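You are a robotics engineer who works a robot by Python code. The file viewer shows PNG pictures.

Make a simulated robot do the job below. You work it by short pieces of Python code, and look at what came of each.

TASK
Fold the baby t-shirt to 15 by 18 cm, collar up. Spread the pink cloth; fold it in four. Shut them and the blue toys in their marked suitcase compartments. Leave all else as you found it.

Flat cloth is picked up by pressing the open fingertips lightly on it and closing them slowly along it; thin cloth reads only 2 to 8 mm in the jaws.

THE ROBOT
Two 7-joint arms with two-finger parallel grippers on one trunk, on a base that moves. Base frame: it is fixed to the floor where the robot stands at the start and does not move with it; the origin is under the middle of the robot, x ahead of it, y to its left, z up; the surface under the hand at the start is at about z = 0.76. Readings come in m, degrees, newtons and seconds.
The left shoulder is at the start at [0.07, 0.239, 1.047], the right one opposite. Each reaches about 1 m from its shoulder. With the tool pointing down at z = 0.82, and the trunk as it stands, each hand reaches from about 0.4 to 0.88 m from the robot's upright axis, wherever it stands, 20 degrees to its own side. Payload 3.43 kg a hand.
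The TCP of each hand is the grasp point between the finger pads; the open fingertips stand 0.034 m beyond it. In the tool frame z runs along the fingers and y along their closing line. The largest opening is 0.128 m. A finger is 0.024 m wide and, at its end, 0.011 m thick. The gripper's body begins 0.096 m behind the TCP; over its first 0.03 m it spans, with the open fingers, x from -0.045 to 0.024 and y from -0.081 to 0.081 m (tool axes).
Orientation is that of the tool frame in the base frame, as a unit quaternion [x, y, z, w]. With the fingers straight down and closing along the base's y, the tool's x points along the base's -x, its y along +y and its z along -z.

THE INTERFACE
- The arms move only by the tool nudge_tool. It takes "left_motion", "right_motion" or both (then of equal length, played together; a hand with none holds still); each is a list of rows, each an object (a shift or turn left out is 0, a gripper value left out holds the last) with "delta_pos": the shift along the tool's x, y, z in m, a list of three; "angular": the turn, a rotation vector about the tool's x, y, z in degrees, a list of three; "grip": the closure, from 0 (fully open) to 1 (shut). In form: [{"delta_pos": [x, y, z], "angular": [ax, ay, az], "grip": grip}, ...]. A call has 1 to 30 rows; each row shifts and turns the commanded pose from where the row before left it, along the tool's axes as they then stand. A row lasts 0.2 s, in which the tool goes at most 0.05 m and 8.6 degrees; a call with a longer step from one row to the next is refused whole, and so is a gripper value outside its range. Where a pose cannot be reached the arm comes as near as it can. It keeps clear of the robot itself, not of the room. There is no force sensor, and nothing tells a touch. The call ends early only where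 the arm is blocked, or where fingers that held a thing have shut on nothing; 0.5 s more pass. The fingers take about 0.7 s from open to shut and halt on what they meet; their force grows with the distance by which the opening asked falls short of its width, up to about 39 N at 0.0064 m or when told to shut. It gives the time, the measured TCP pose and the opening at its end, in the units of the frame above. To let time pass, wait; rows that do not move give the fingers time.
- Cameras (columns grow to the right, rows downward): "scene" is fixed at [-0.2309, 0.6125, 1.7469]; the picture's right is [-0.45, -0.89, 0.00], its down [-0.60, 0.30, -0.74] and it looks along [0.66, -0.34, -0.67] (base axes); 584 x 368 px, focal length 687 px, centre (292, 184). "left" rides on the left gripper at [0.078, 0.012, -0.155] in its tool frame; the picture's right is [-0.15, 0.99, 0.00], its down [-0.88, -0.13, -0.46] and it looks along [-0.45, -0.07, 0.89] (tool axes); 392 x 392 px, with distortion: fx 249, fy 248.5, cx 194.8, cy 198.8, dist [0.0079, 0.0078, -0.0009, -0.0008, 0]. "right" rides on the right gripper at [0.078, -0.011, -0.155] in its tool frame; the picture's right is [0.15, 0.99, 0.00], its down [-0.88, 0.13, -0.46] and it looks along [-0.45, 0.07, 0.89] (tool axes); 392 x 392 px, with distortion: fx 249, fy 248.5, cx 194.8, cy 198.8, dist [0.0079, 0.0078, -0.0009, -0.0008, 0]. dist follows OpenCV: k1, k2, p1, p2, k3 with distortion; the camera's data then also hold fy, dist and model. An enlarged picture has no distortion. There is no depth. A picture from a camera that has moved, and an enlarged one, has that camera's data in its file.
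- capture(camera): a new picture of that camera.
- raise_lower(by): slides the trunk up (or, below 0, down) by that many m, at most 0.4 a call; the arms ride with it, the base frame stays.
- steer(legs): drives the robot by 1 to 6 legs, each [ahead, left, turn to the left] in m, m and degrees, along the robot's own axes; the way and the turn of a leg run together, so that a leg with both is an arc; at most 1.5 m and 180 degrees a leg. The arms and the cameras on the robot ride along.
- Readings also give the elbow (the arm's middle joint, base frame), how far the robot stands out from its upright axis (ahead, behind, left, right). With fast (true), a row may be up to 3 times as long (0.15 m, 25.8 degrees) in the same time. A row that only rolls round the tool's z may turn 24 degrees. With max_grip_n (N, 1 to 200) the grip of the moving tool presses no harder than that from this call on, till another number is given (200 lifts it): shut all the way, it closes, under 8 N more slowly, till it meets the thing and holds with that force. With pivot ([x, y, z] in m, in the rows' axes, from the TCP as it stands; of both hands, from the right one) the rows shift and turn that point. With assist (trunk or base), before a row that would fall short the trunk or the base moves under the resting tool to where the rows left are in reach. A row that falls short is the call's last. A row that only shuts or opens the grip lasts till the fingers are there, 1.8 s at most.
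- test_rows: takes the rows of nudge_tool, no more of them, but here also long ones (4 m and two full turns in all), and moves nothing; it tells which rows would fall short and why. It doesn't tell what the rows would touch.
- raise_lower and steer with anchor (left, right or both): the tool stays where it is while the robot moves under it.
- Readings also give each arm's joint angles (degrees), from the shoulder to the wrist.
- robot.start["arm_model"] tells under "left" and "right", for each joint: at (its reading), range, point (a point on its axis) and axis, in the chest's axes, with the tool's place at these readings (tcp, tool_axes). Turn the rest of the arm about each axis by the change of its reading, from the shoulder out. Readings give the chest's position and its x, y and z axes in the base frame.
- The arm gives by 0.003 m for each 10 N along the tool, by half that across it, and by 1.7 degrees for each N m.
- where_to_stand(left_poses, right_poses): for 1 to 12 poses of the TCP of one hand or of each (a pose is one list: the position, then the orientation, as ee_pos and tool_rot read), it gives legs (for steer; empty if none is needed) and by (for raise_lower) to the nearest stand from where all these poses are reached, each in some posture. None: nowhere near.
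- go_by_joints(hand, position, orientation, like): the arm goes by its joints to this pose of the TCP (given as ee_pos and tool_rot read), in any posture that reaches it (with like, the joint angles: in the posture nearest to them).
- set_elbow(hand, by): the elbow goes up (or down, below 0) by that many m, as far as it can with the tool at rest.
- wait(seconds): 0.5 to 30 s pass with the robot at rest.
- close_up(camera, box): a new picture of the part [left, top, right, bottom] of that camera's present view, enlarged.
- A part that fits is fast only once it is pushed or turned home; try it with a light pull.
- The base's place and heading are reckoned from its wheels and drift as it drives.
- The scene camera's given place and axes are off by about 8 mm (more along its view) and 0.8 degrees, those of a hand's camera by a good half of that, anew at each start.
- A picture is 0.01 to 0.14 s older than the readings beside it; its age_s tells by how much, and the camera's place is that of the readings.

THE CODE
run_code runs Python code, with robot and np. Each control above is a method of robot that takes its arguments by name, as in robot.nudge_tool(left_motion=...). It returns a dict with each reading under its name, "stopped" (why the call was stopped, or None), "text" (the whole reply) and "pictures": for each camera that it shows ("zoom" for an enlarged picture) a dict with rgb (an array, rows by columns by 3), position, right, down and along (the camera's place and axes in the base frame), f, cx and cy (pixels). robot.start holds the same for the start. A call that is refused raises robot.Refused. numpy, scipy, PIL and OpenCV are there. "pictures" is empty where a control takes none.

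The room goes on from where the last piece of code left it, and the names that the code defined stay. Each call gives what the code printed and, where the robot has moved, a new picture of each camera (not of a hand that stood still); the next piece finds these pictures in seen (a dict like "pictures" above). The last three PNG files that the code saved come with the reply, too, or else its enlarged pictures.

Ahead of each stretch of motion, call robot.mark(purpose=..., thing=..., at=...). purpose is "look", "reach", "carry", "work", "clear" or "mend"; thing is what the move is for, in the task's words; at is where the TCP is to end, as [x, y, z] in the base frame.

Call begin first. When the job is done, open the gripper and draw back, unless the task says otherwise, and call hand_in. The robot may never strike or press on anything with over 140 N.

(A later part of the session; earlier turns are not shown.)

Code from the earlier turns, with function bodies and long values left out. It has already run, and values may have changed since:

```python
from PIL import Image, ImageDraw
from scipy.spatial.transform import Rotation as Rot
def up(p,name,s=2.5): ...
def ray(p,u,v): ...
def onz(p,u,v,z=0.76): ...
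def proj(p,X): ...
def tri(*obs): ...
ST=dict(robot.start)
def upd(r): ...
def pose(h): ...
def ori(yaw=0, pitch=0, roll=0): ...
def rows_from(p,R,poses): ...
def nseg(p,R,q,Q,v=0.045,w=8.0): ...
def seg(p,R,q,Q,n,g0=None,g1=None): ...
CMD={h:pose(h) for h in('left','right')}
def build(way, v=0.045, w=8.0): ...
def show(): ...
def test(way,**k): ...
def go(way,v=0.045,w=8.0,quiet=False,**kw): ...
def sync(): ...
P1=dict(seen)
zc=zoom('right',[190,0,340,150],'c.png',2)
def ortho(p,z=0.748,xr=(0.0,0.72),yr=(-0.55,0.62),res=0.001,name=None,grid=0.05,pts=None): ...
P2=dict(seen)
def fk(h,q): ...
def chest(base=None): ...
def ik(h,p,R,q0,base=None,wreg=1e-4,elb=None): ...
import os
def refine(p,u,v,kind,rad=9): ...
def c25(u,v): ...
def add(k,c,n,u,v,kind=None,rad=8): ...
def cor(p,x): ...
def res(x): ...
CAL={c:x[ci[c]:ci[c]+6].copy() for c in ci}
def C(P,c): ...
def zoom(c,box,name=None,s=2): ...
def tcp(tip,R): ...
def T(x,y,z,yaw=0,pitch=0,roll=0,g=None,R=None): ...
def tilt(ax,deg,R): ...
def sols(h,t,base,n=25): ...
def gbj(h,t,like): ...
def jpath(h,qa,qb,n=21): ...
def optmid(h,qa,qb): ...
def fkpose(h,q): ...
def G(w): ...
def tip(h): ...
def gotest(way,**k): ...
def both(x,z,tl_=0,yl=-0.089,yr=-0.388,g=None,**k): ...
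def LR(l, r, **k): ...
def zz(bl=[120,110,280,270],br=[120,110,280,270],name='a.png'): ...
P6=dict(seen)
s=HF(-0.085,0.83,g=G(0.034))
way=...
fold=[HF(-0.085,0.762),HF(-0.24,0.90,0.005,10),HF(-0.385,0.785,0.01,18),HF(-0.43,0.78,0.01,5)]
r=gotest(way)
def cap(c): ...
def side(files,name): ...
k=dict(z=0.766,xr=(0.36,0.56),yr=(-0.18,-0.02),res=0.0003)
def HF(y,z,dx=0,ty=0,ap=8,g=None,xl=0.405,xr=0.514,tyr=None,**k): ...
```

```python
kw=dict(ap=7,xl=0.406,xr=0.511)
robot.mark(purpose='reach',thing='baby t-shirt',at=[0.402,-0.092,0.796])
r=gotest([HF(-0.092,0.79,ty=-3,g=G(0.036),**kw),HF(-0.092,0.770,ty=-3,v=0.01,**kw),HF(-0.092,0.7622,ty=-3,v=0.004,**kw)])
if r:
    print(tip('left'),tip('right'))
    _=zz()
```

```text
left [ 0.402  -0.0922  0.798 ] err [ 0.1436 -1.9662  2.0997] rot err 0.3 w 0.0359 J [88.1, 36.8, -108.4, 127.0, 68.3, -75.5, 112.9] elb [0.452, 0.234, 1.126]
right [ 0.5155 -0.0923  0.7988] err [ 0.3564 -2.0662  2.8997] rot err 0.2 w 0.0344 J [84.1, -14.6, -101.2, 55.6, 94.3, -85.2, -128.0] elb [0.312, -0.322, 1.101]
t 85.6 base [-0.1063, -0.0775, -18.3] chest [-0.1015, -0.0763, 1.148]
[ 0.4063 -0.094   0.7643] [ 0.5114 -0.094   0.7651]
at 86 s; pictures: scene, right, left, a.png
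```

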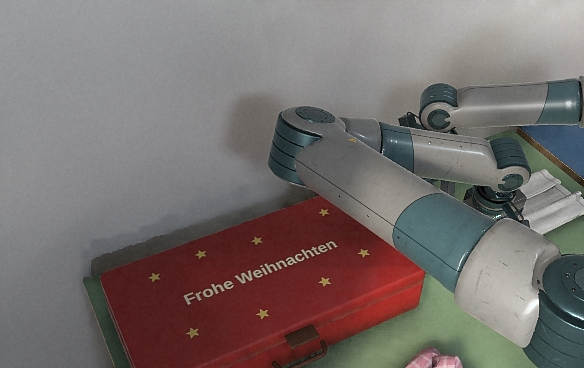

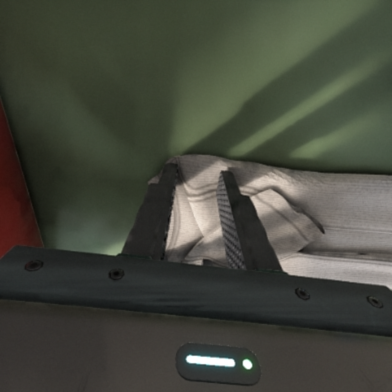

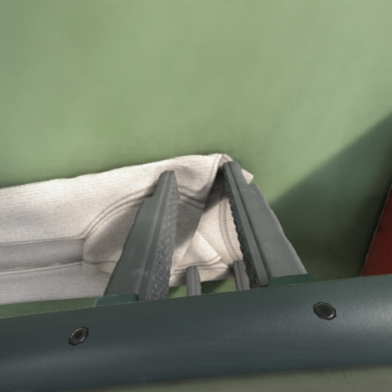

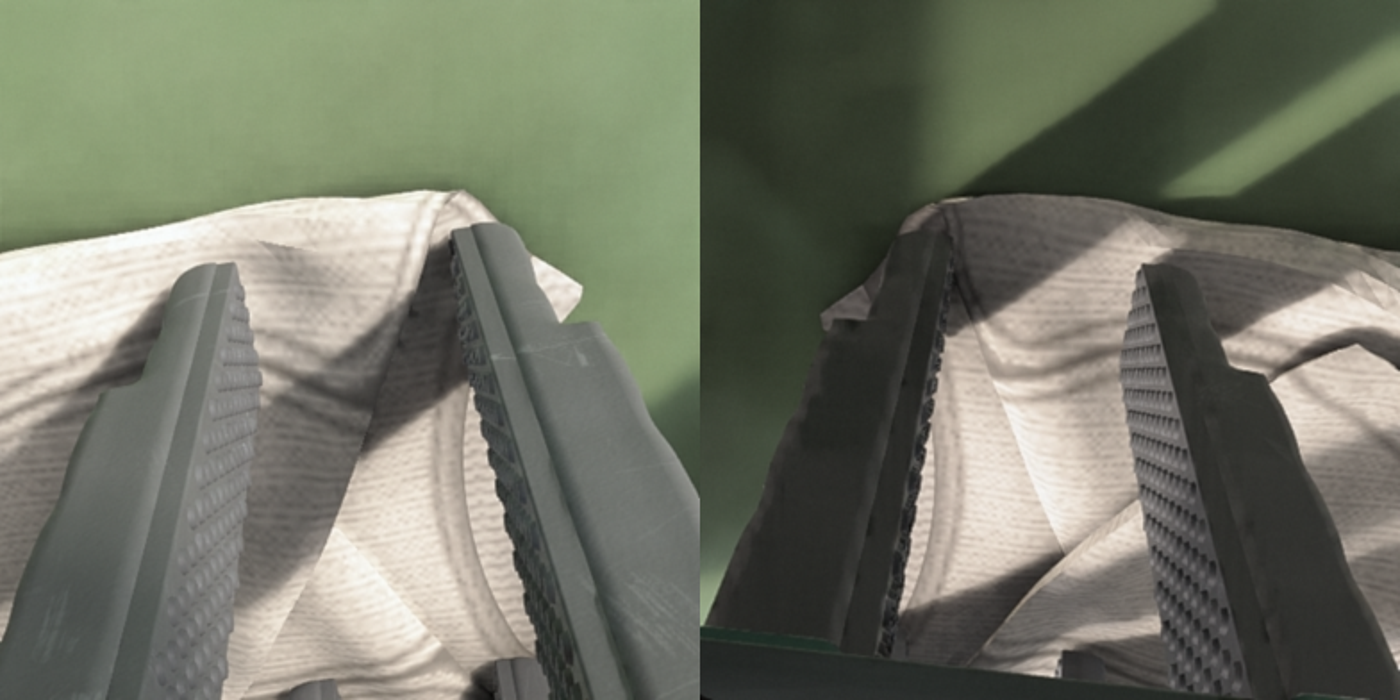

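```python
for h in CMD: CMD[h]=(CMD[h][0]+[0,-0.0017,0],CMD[h][1])
robot.mark(purpose='work',thing='baby t-shirt',at=[0.402,-0.107,0.796])
r=go([HF(-0.108,0.7622,ty=-3,g=G(0.007),n=8,**kw),dict(left=(None,None,1),right=(None,None,1))])
_=zz()
```

```text
left [ 0.4017 -0.1053  0.7983] err [-0.1564  0.9338  2.3997] rot err 0.4 w 0.007 J [88.8, 34.7, -108.8, 125.8, 69.1, -75.1, 113.9] elb [0.456, 0.219, 1.129]
right [ 0.5152 -0.1058  0.7985] err [0.0564 0.4338 2.5997] rot err 0.4 w 0.0037 J [84.2, -12.7, -100.8, 57.3, 94.1, -85.2, -128.3] elb [0.312, -0.336, 1.1]
t 92.7 base [-0.1063, -0.0775, -18.3] chest [-0.1019, -0.0761, 1.1467]
at 93 s; pictures: scene, right, left, a.png
```

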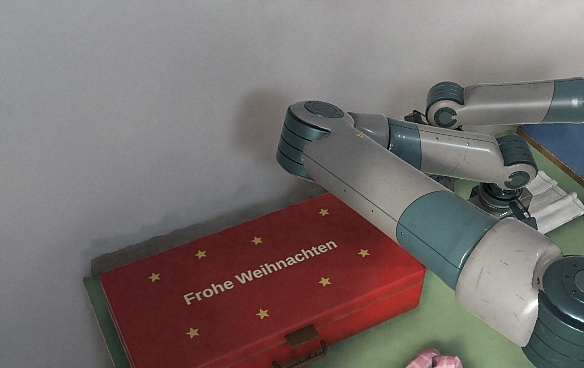

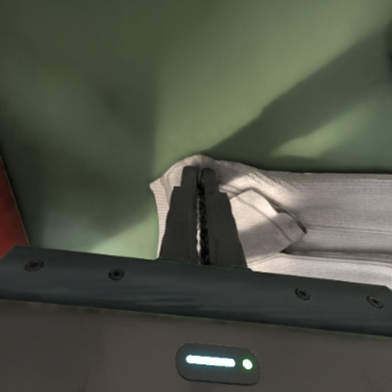

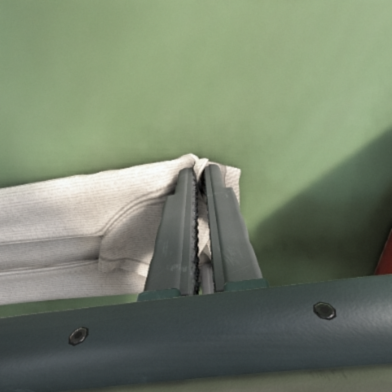

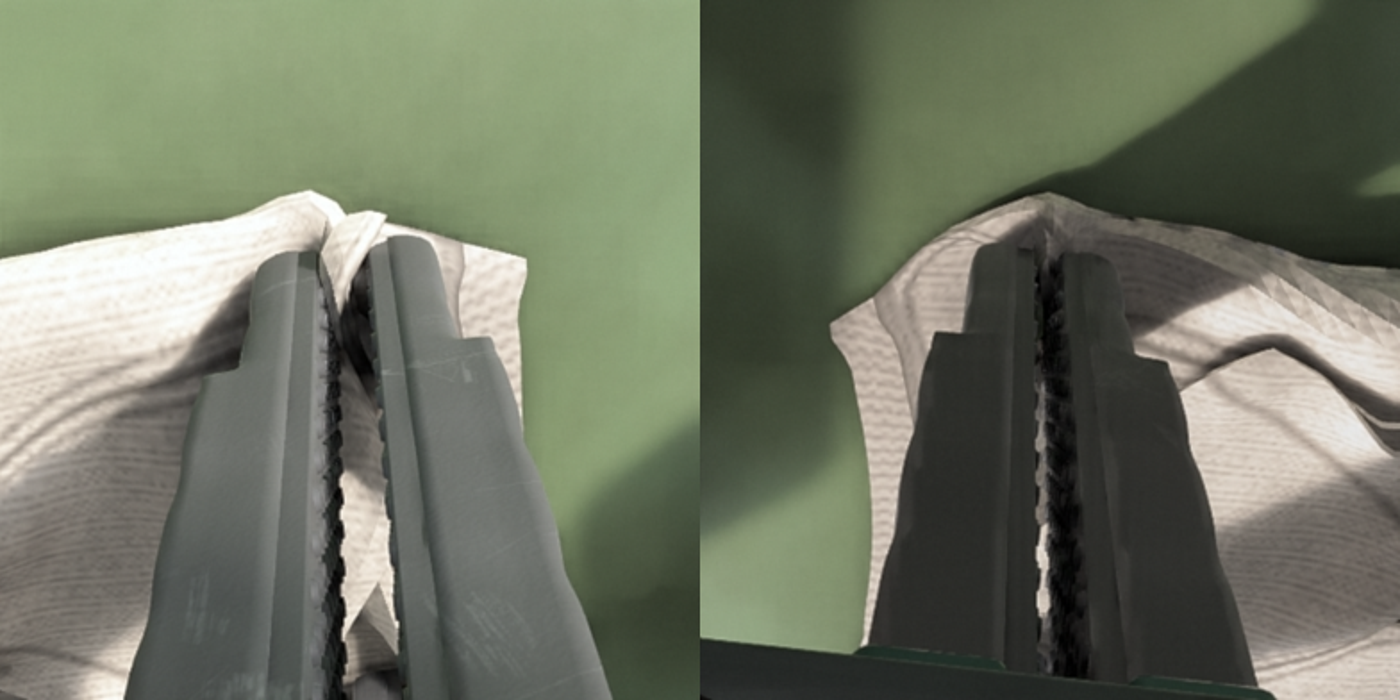

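```python
robot.mark(purpose='work',thing='baby t-shirt',at=[0.412,-0.38,0.82])
r=gotest([HF(-0.114,0.785,ty=-2,v=0.01,**kw),HF(-0.135,0.82,0.001,0,tyr=2,v=0.016,**kw),HF(-0.18,0.865,0.003,3,tyr=6,v=0.018,**kw),HF(-0.24,0.892,0.005,6,tyr=12,v=0.018,**kw)])
_=zz([60,40,340,320],[60,40,340,320]); c=zoom('scene',[420,140,584,300],'b.png',2)
```

```text
left [ 0.4065 -0.2441  0.9255] err [-0.3564 -0.5725 -0.0617] rot err 0.4 w 0.0041 J [100.1, 13.0, -100.0, 105.9, 92.4, -87.7, 109.9] elb [0.454, 0.058, 1.216]
right [ 0.5196 -0.2467  0.9246] err [-0.5436  0.3163 -0.4091] rot err 0.3 w 0.0037 J [90.7, 10.0, -89.5, 71.8, 103.9, -87.8, -137.7] elb [0.277, -0.501, 1.153]
t 96.8 base [-0.1063, -0.0775, -18.3] chest [-0.1007, -0.0782, 1.1467]
at 98 s; pictures: scene, right, left, a.png, b.png
```

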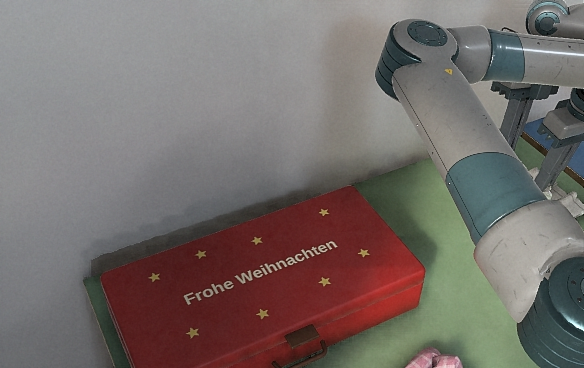

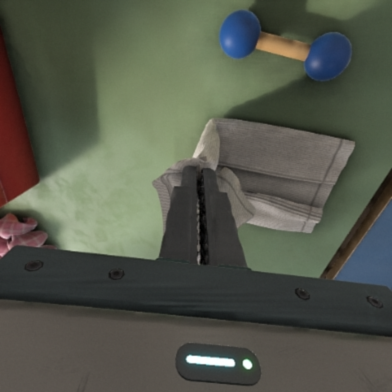

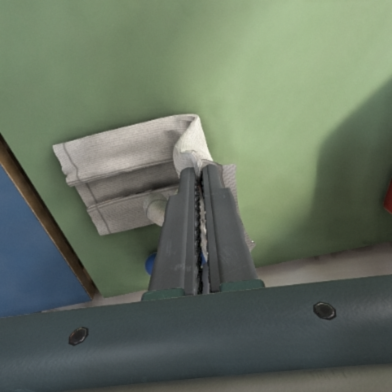

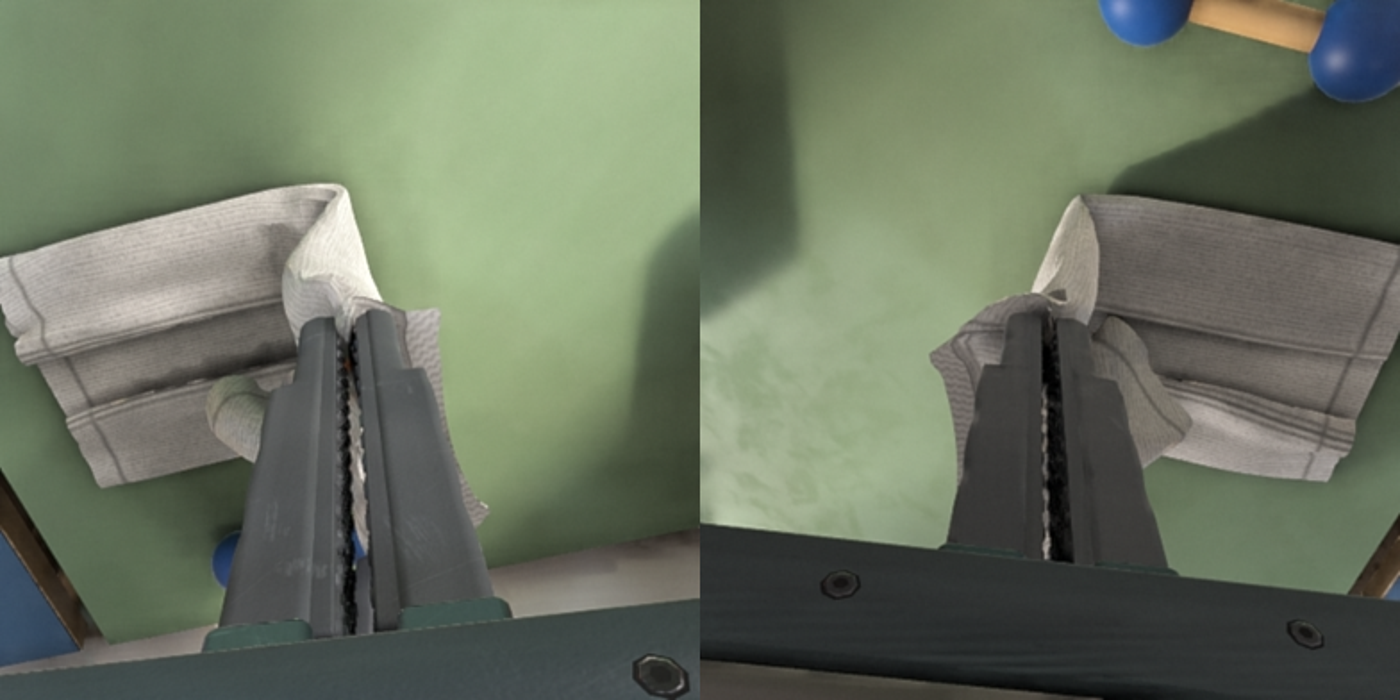

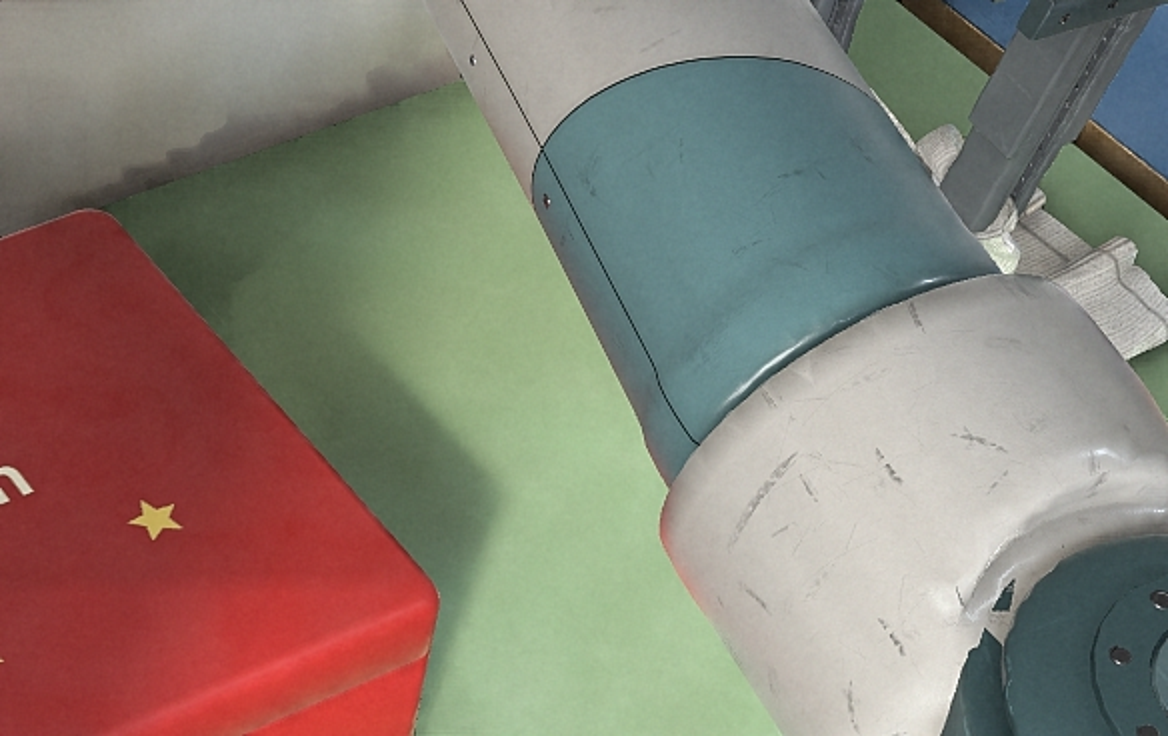

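```python
r=gotest([HF(-0.30,0.862,0.007,10,tyr=18,v=0.016,**kw),HF(-0.35,0.822,0.009,14,tyr=24,v=0.016,**kw),HF(-0.372,0.794,0.010,16,tyr=27,v=0.01,**kw)])
if r:
    _=zz([80,60,340,320],[60,60,320,320]); c=zoom('scene',[460,150,584,270],'c.png',2)
    k=dict(z=0.772,xr=(0.36,0.58),yr=(-0.45,-0.21),res=0.0004)
    ortho(cap('left'),name='b.png',grid=0.02,**k); ortho(cap('right'),name='d.png',grid=0.02,**k); side(['b.png','d.png'],'b.png')
```

```text
left [ 0.4114 -0.3813  0.8262] err [-0.4564  0.0018 -0.2393] rot err 0.2 w 0.0041 J [90.4, -12.0, -106.7, 68.3, 91.6, -91.0, 97.5] elb [0.39, -0.115, 1.141]
right [ 0.5252 -0.3872  0.8237] err [ 0.0564  0.1206 -0.3684] rot err 0.2 w 0.0033 J [78.8, 22.0, -85.6, 60.8, 108.6, -83.2, -164.4] elb [0.225, -0.577, 1.071]
t 102.3 base [-0.1063, -0.0775, -18.3] chest [-0.1011, -0.0796, 1.1469]
at 104 s; pictures: scene, right, left, a.png, c.png, b.png
```

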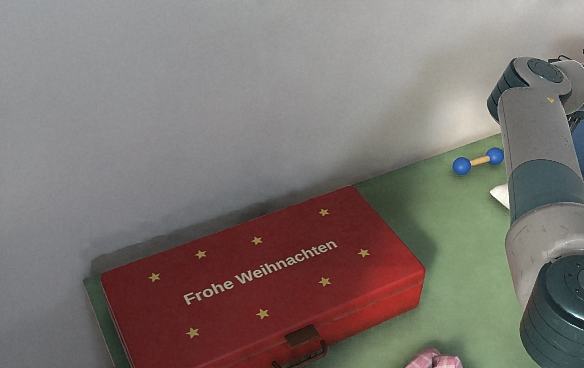

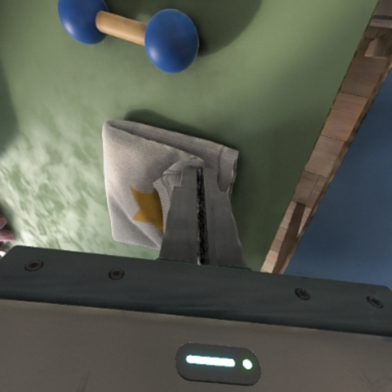

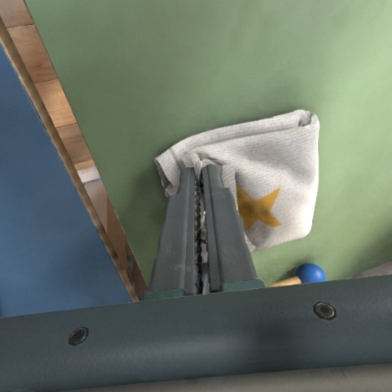

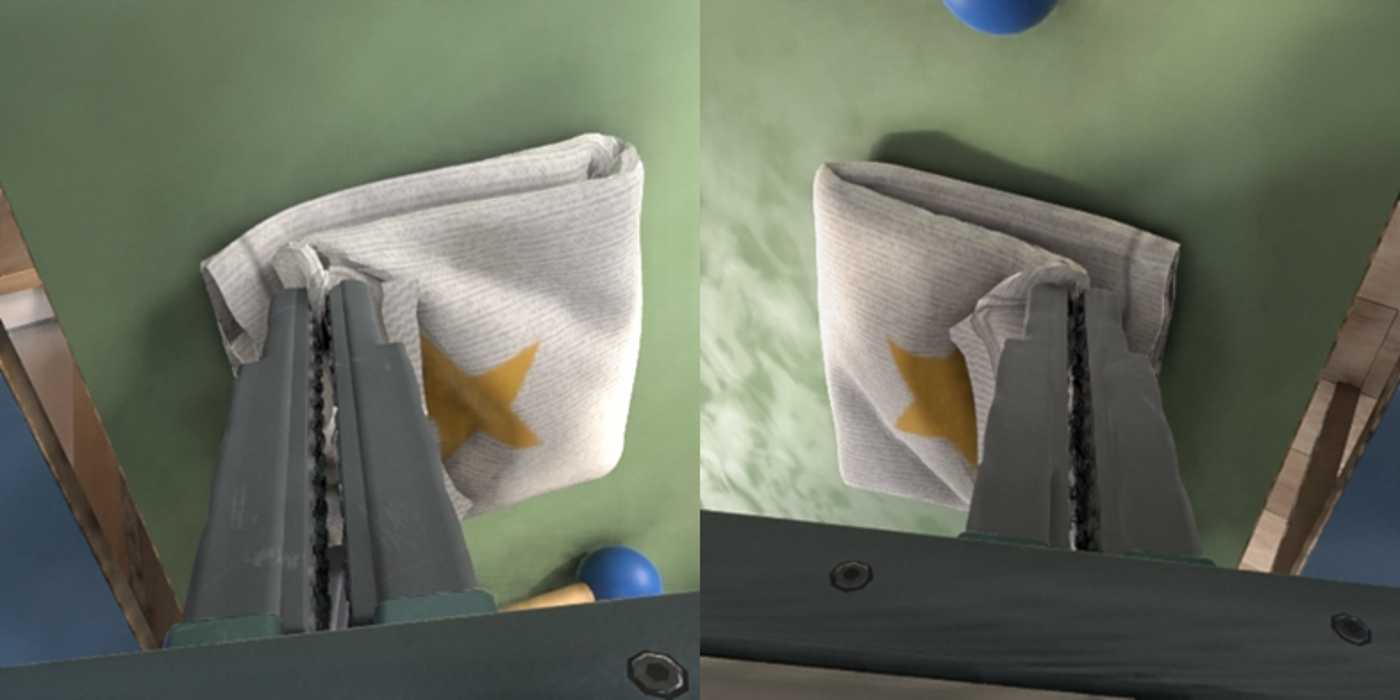

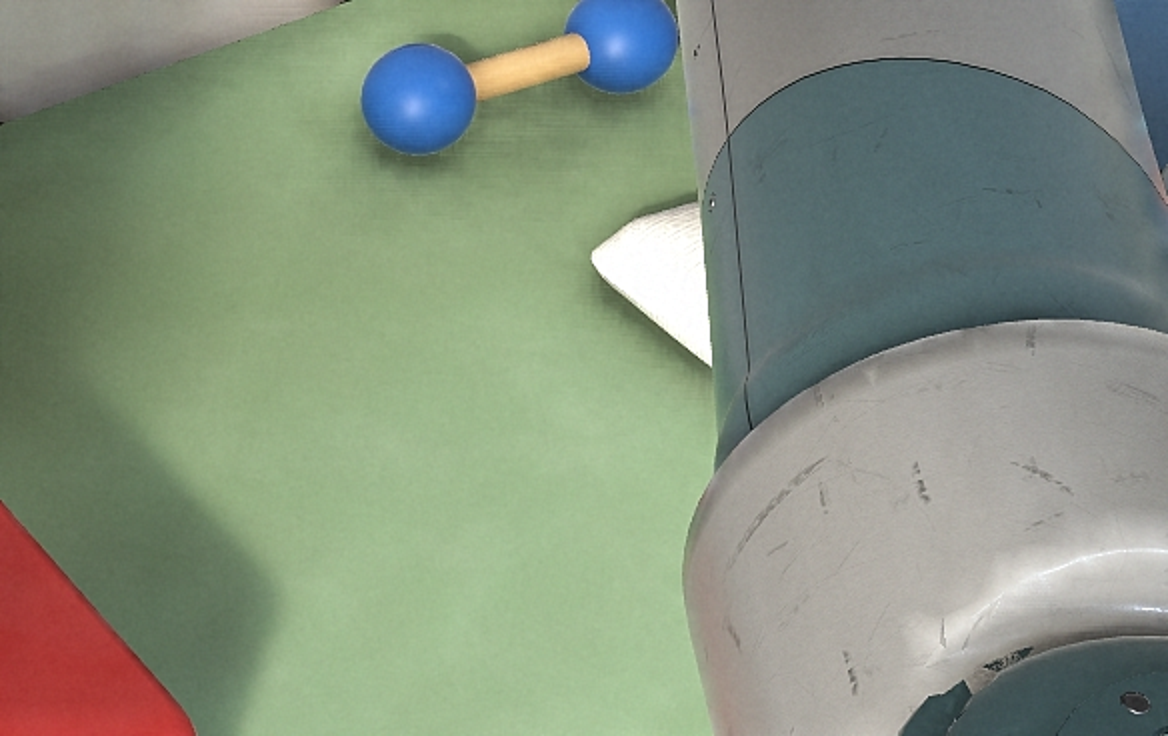

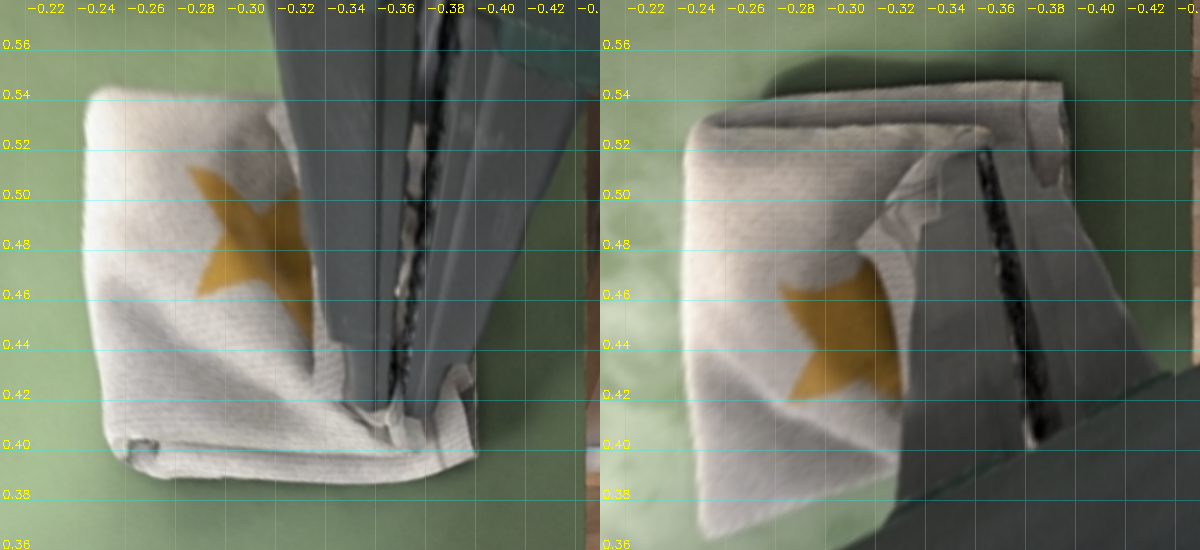

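```python
r=gotest([HF(-0.378,0.784,0.011,16,tyr=27,v=0.006,**kw)],quiet=True)
robot.mark(purpose='clear',thing='baby t-shirt',at=[0.417,-0.33,0.88])
r=gotest([HF(-0.384,0.785,0.011,14,tyr=24,g=G(0.022),n=3,**kw),HF(-0.392,0.82,0.011,10,tyr=20,v=0.012,**kw),HF(-0.37,0.845,0.011,6,tyr=16,**kw),HF(-0.30,0.85,0.011,0,tyr=8,**kw)])
if r:
    _=zz([20,40,280,300],[120,50,380,310])
```

```text
left [ 0.4122 -0.3001  0.8843] err [-0.6564 -0.1     0.5534] rot err 0.3 w 0.0222 J [96.0, 9.0, -101.5, 100.0, 86.8, -80.8, 109.7] elb [0.452, 0.027, 1.185]
right [ 0.5256 -0.3044  0.8831] err [-0.5436  0.2966 -0.3181] rot err 0.3 w 0.0215 J [88.7, 12.9, -92.3, 70.3, 100.0, -87.4, -141.8] elb [0.267, -0.521, 1.136]
t 111.6 base [-0.1063, -0.0775, -18.3] chest [-0.1011, -0.0791, 1.1469]
at 112 s; pictures: scene, right, left, a.png
```

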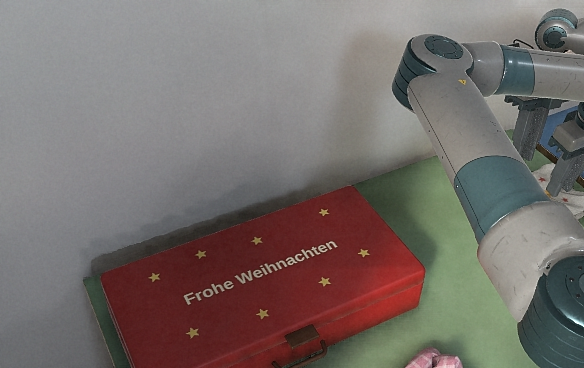

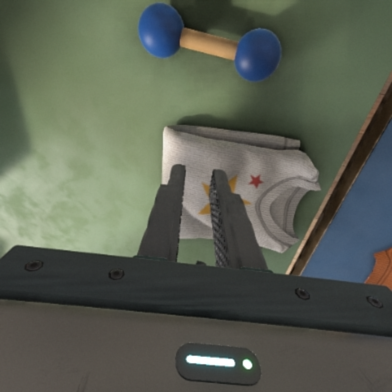

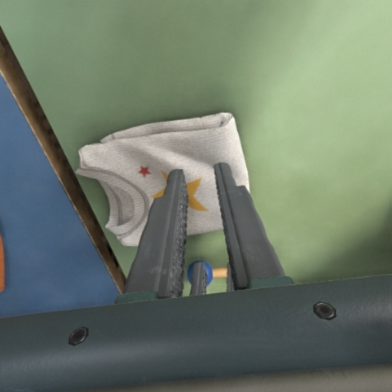

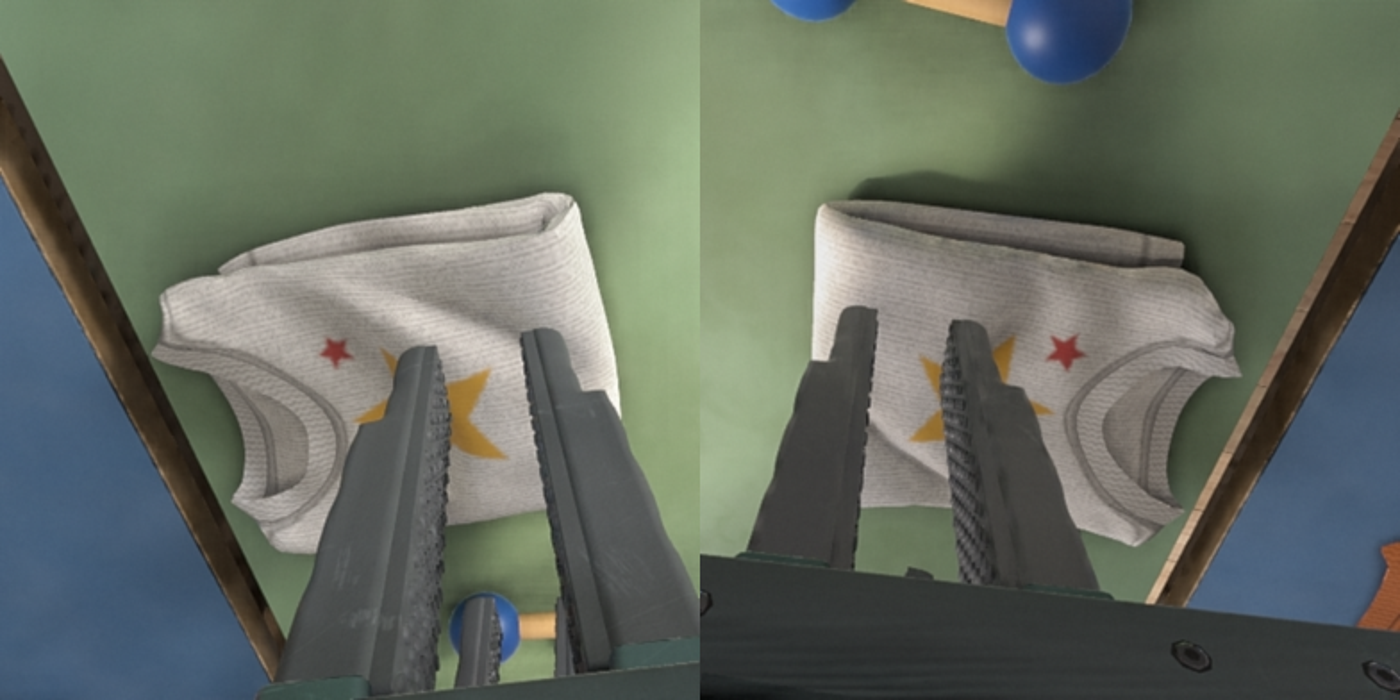

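```python
za,zb=_
def Z(p,u,v,off=0): return (p,(u-off+.5)/700*392-.5,(v+.5)/700*392-.5)
pairs={'collarN':((152,354),(1184,510)),'collarF':((231,497),(1241,376)),'neck':((308,445),(1095,415)),'starR':((506,459),(919,353)),'starL':((490,370),(910,441)),'shN':((162,290),(1138,545))}
for n,(a_,b_) in pairs.items(): print(n,tri(Z(za,*a_),Z(zb,*b_,700)))
k=dict(z=0.772,xr=(0.36,0.58),yr=(-0.45,-0.21),res=0.0004)
ortho(za,name='b.png',grid=0.02,**k); ortho(zb,name='d.png',grid=0.02,**k); side(['b.png','d.png'],'b.png')
```

```text
collarN (array([ 0.4262, -0.4322,  0.7788]), [0.0006, 0.0006])
collarF (array([ 0.5006, -0.4271,  0.7806]), [0.0009, 0.0009])
neck (array([ 0.4725, -0.3783,  0.7883]), [0.002, 0.002])
starR (array([ 0.4891, -0.2995,  0.7947]), [0.0005, 0.0005])
starL (array([ 0.4454, -0.3013,  0.7959]), [0.0006, 0.0006])
shN (array([ 0.401 , -0.4179,  0.7804]), [0.0017, 0.0017])
at 112 s; pictures: b.png
```

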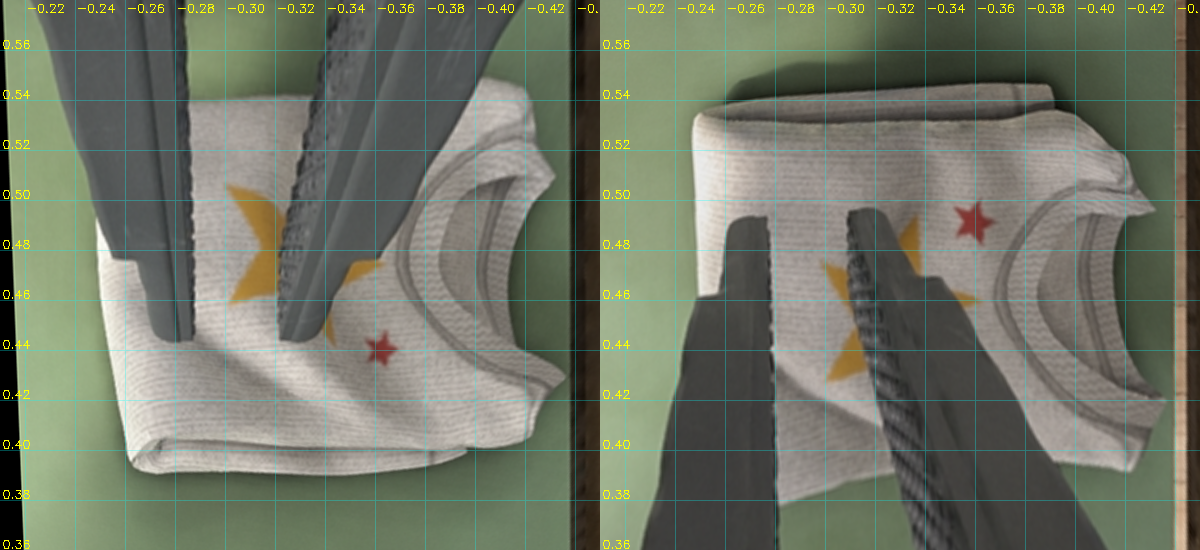

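```python
def drive(x,y,hd,**k):
    bx,by,bh=ST['robot x, y, heading']; th=np.radians(hd-bh); d=np.array([x-bx,y-by,0])
    loc=Rot.from_euler('z',-(np.radians(bh)+th/2)).apply(d)/np.sinc(th/2/np.pi)
    r=upd(robot.steer(legs=[[float(loc[0]),float(loc[1]),float(hd-bh)]],**k)); 
    if r['stopped']: print('STOPPED',r['stopped'])
    sync(); return r
robot.mark(purpose='reach',thing='pink cloth',at=[0.19,0.15,0.98])
r=gotest([dict(left=T(0.40,-0.22,0.92,R=tilt('y',-4,ori(-10)),g=G(0.05)),right=T(0.53,-0.33,0.92,R=tilt('y',4,ori(160)),g=G(0.05))),
          dict(left=T(0.42,-0.04,0.97,-40,g=G(0.09)),right=T(0.37,-0.36,0.97,72,g=G(0.09)))])
if r and not r['stopped']:
    r=drive(-0.29,-0.04,0); show()
```

```text
left [ 0.4193 -0.0396  1.0033] err [-0.7  0.4 -0.7] rot err 0.3 w 0.0903 J [104.8, 45.9, -92.4, 124.0, 103.0, -90.8, 56.5] elb [0.421, 0.3, 1.228]
right [ 0.37   -0.3596  1.0039] err [ 0.   0.4 -0.1] rot err 0.4 w 0.0895 J [107.7, 32.2, -98.2, 111.2, 104.6, -85.9, -13.1] elb [0.166, -0.631, 1.258]
t 116.2 base [-0.1063, -0.0775, -18.3] chest [-0.1015, -0.0777, 1.1466]
left [0.1935 0.1635 1.0036] err [0. 0. 0.] rot err 0.0 w 0.0903 J [104.8, 45.9, -92.4, 123.9, 103.1, -90.9, 56.3] elb [0.087, 0.486, 1.228]
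right [ 0.2466 -0.156   1.0033] err [0. 0. 0.] rot err 0.0 w 0.0895 J [107.7, 32.3, -98.2, 111.5, 104.4, -85.7, -12.8] elb [0.139, -0.479, 1.258]
t 118.5 base [-0.2945, -0.0393, 0.2] chest [-0.289, -0.0376, 1.1466]
at 118 s; pictures: scene, right, left
```

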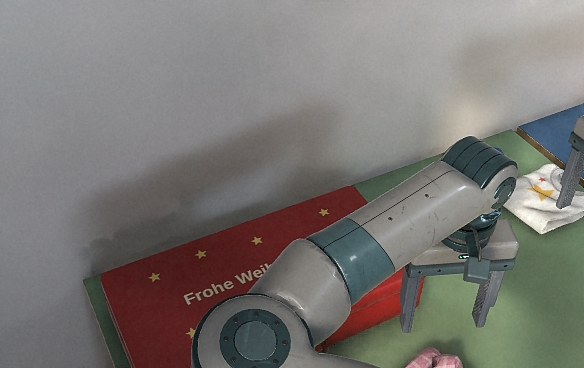

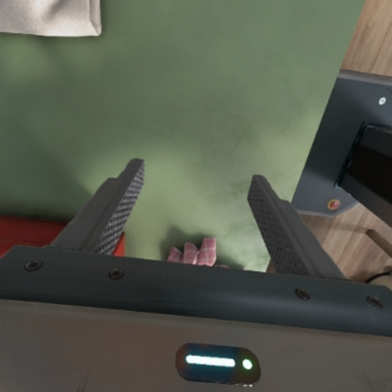

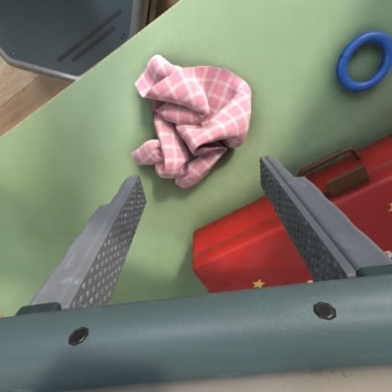

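```python
P8=dict(seen)
c1=zoom('left',[120,45,265,190],'a.png',2.8)
c2=zoom('right',[155,220,235,280],'b.png',2)
c3=zoom('scene',[395,330,475,368],'c.png',2)
```

```text
at 118 s; pictures: a.png, b.png, c.png
```

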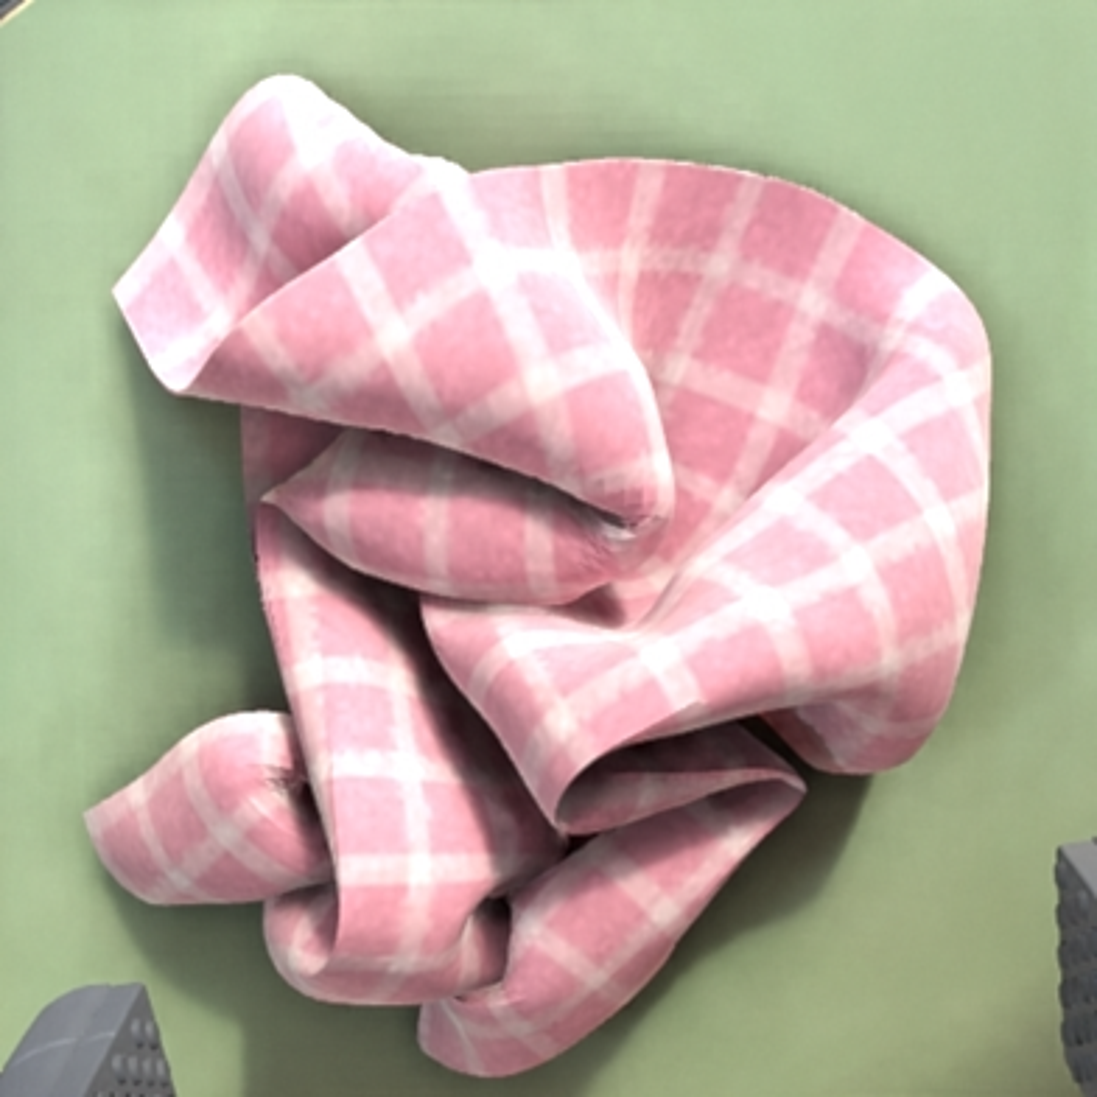

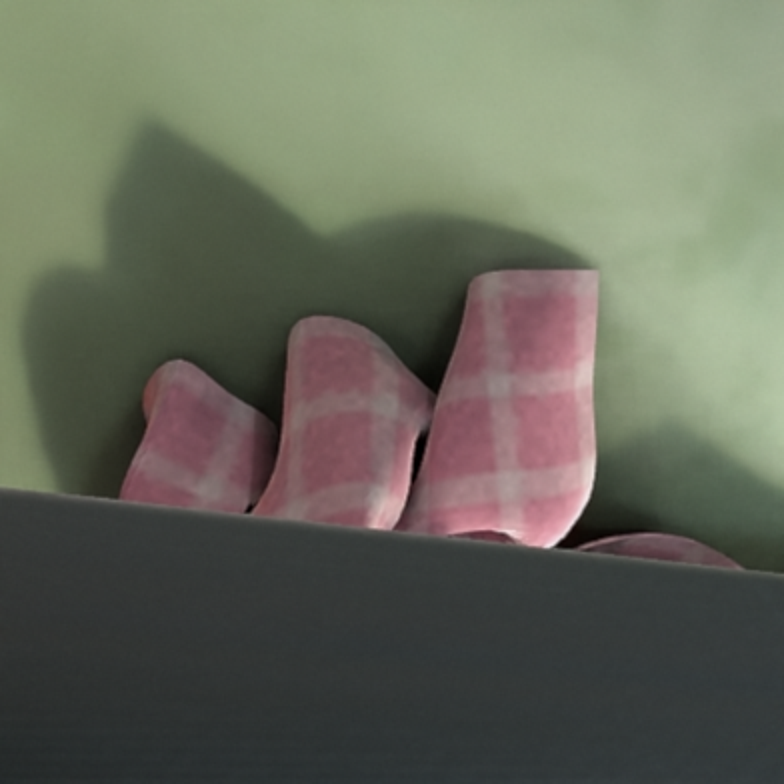

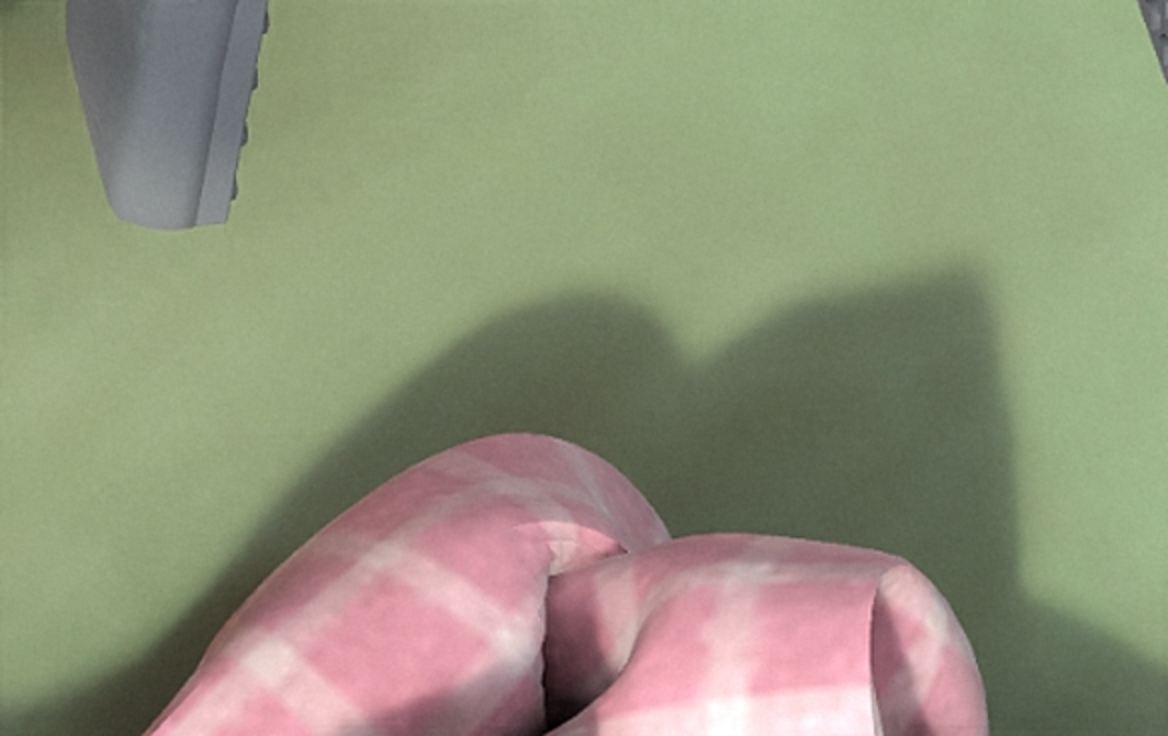

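```python
def enh(p,name,s=2.6,gam=1.8):
    a=(p['rgb']/255.)**gam; a=np.clip(a/np.percentile(a,99.5),0,1)
    Image.fromarray((a*255).astype(np.uint8)).resize((int(a.shape[1]*s),int(a.shape[0]*s)),Image.BICUBIC).save(name)
d1=zoom('left',[130,50,205,125]); enh(d1,'a.png')
d2=zoom('left',[170,105,250,185]); enh(d2,'b.png',gam=1.0)
d3=zoom('left',[125,100,205,180]); enh(d3,'c.png',gam=1.0)
```

```text
at 118 s; pictures: a.png, b.png, c.png
```

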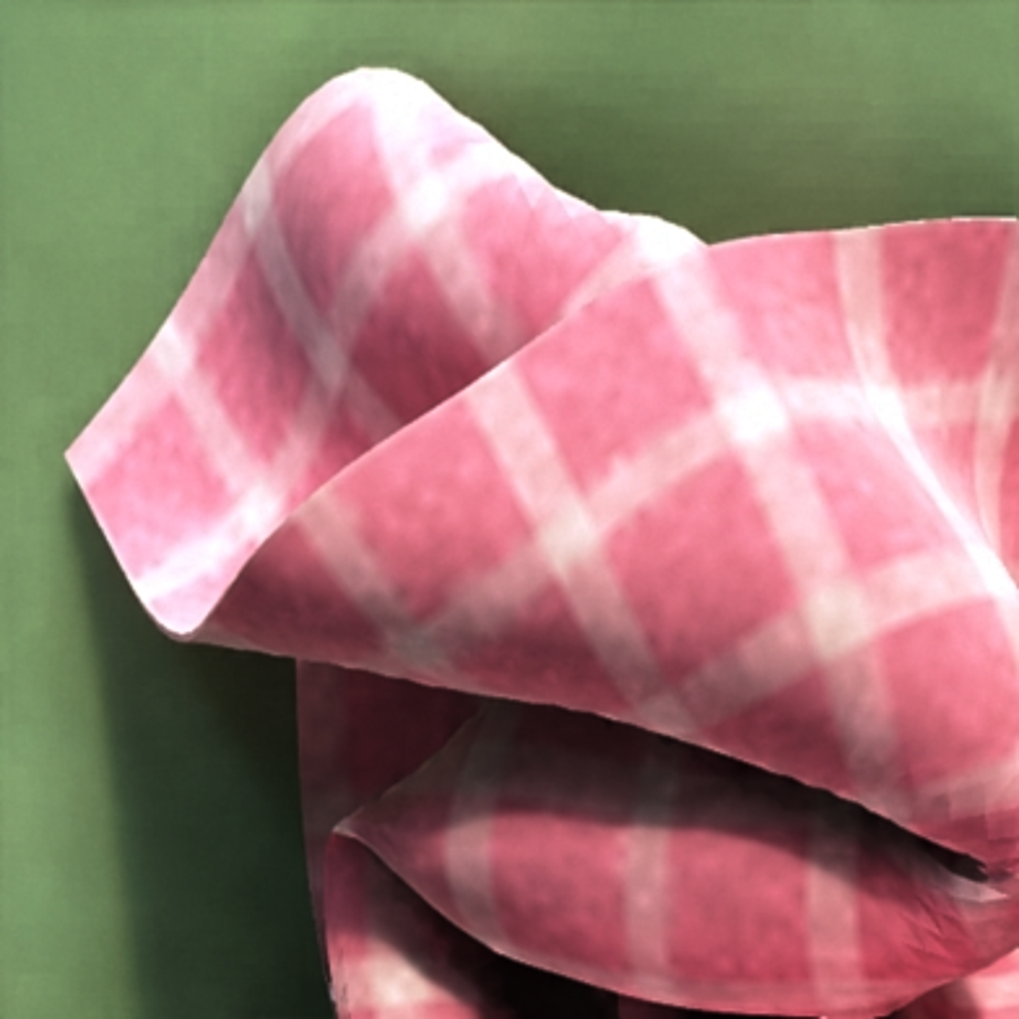

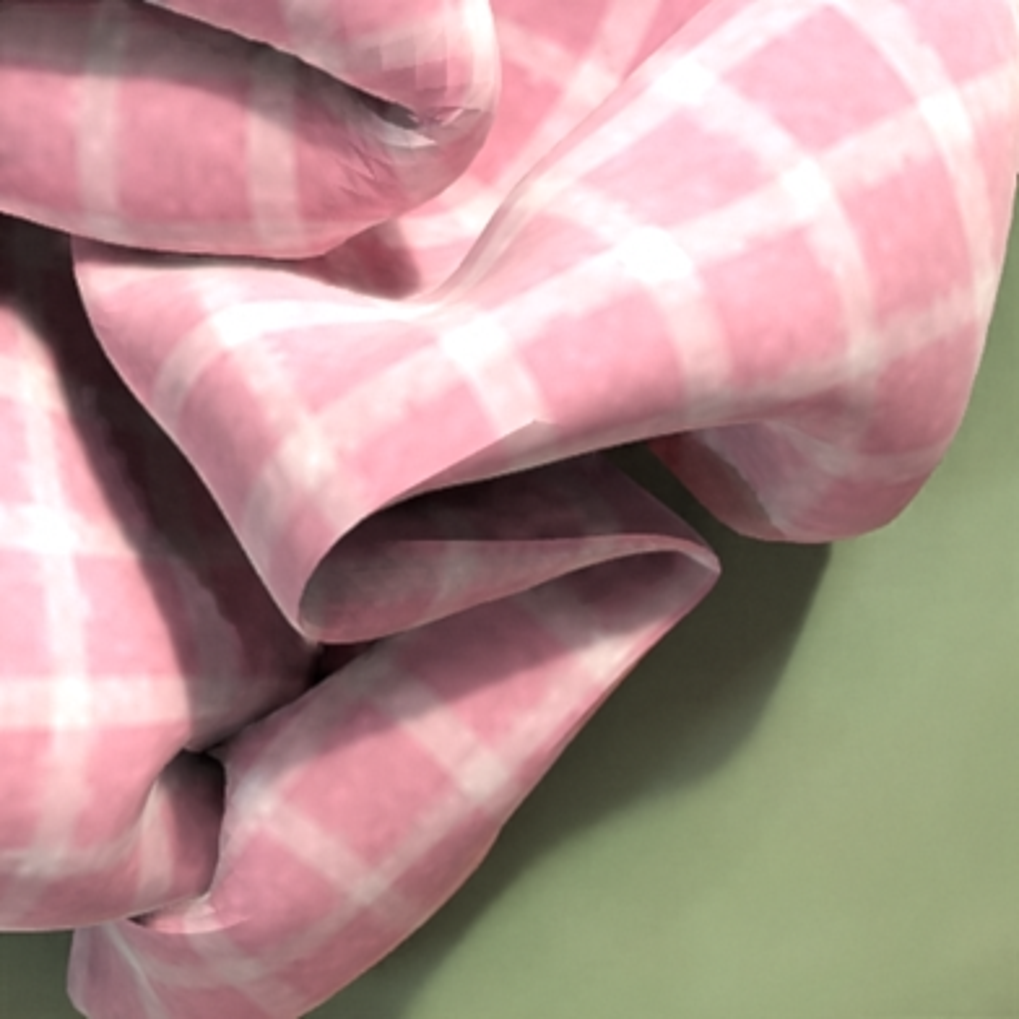

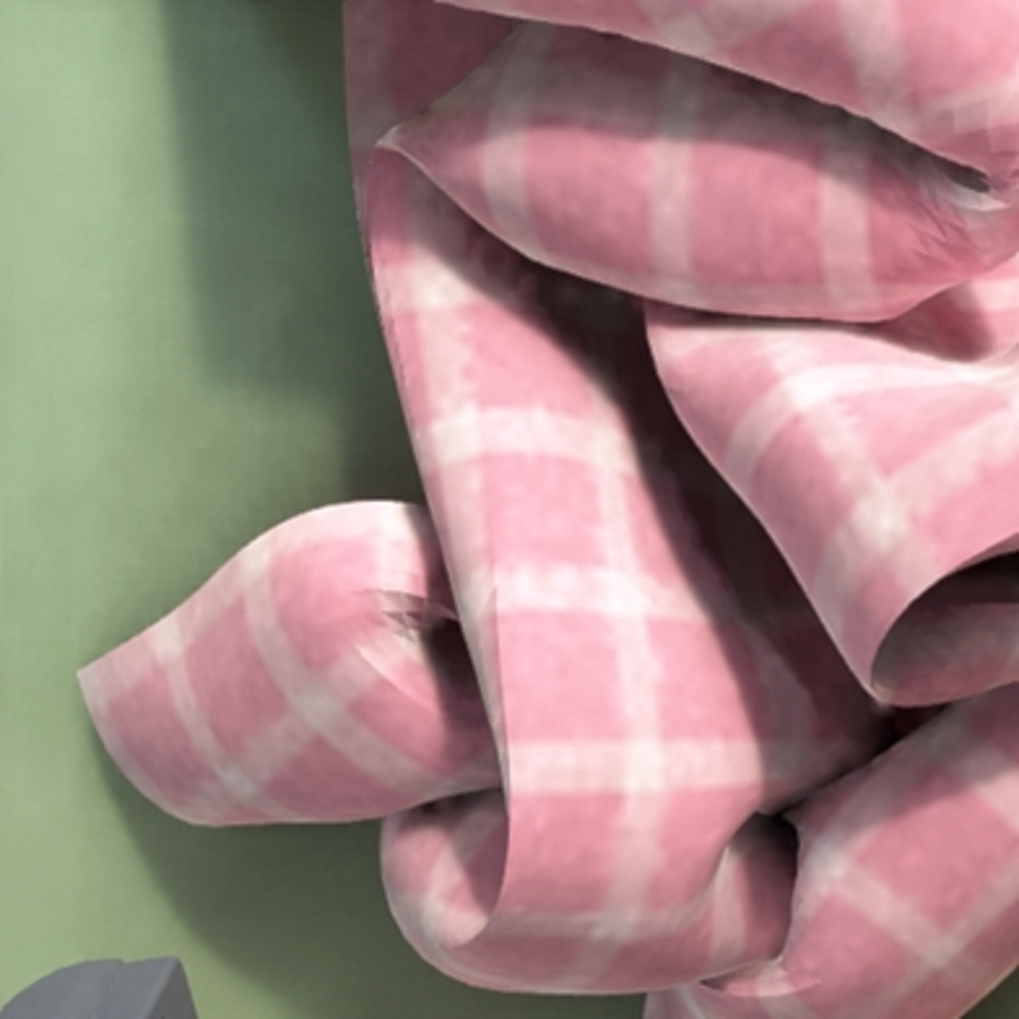

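```python
def S_(p,u,v,s): return (p,(u+.5)/s-.5,(v+.5)/s-.5)
L2=C(P2,'left'); R1=C(P1,'right')
print('B now',tri(S_(d3,78,675,2.6),S_(c2,598,270,2)))
print('B fold',tri(S_(d3,190,825,2.6),S_(c2,480,273,2)))
print('B x-stripe',tri(S_(d3,315,710,2.6),S_(c2,508,483,2)),tri(S_(d3,235,780,2.6),S_(c2,498,385,2)))
print('B old',tri(S_(L2,412,346,2.5),S_(cor(zc,CAL['right']),70,115,2)))
print('A',tri(S_(d1,66,455,2.6),S_(L2,408,189,2.5)),tri(S_(d1,180,640,2.6),S_(L2,436,214,2.5)))
print('B LL',tri(S_(d3,78,675,2.6),S_(L2,412,346,2.5)))
print('A2',tri(S_(L2,456,117,2.5),S_(C(P1,'left'),0,255,2.5)))
for z in(0.77,0.79,0.81): print(z,onz(*S_(d1,66,455,2.6),z),onz(*S_(d1,180,640,2.6),z),onz(*S_(d1,370,70,2.6),z))
ortho(c1,z=0.795,name='a.png',xr=(0.06,0.30),yr=(0.02,0.28),res=0.00028,grid=0.02)
```

```text
B now (array([0.1755, 0.0488, 0.7595]), [0.001, 0.001])
B fold (array([0.1987, 0.0506, 0.7626]), [0.0003, 0.0003])
B x-stripe (array([0.1893, 0.0814, 0.7885]), [0.0007, 0.0007]) (array([0.1935, 0.065 , 0.7792]), [0.0005, 0.0005])
B old (array([0.179 , 0.0486, 0.7592]), [0.0009, 0.0009])
A (array([0.0994, 0.1134, 0.7525]), [0.0011, 0.0011]) (array([0.1216, 0.1222, 0.7949]), [0.0017, 0.0017])
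B LL (array([0.1779, 0.0495, 0.7604]), [0.0015, 0.0015])
A2 (array([0.0918, 0.1639, 0.7566]), [0.0032, 0.0032])
0.77 [0.0995 0.1173 0.77  ] [0.1194 0.117  0.77  ] [0.0873 0.1628 0.77  ]
0.79 [0.1009 0.1216 0.79  ] [0.1198 0.1213 0.79  ] [0.0893 0.1647 0.79  ]
0.81 [0.1023 0.126  0.81  ] [0.1201 0.1257 0.81  ] [0.0914 0.1666 0.81  ]
at 118 s; pictures: a.png
```

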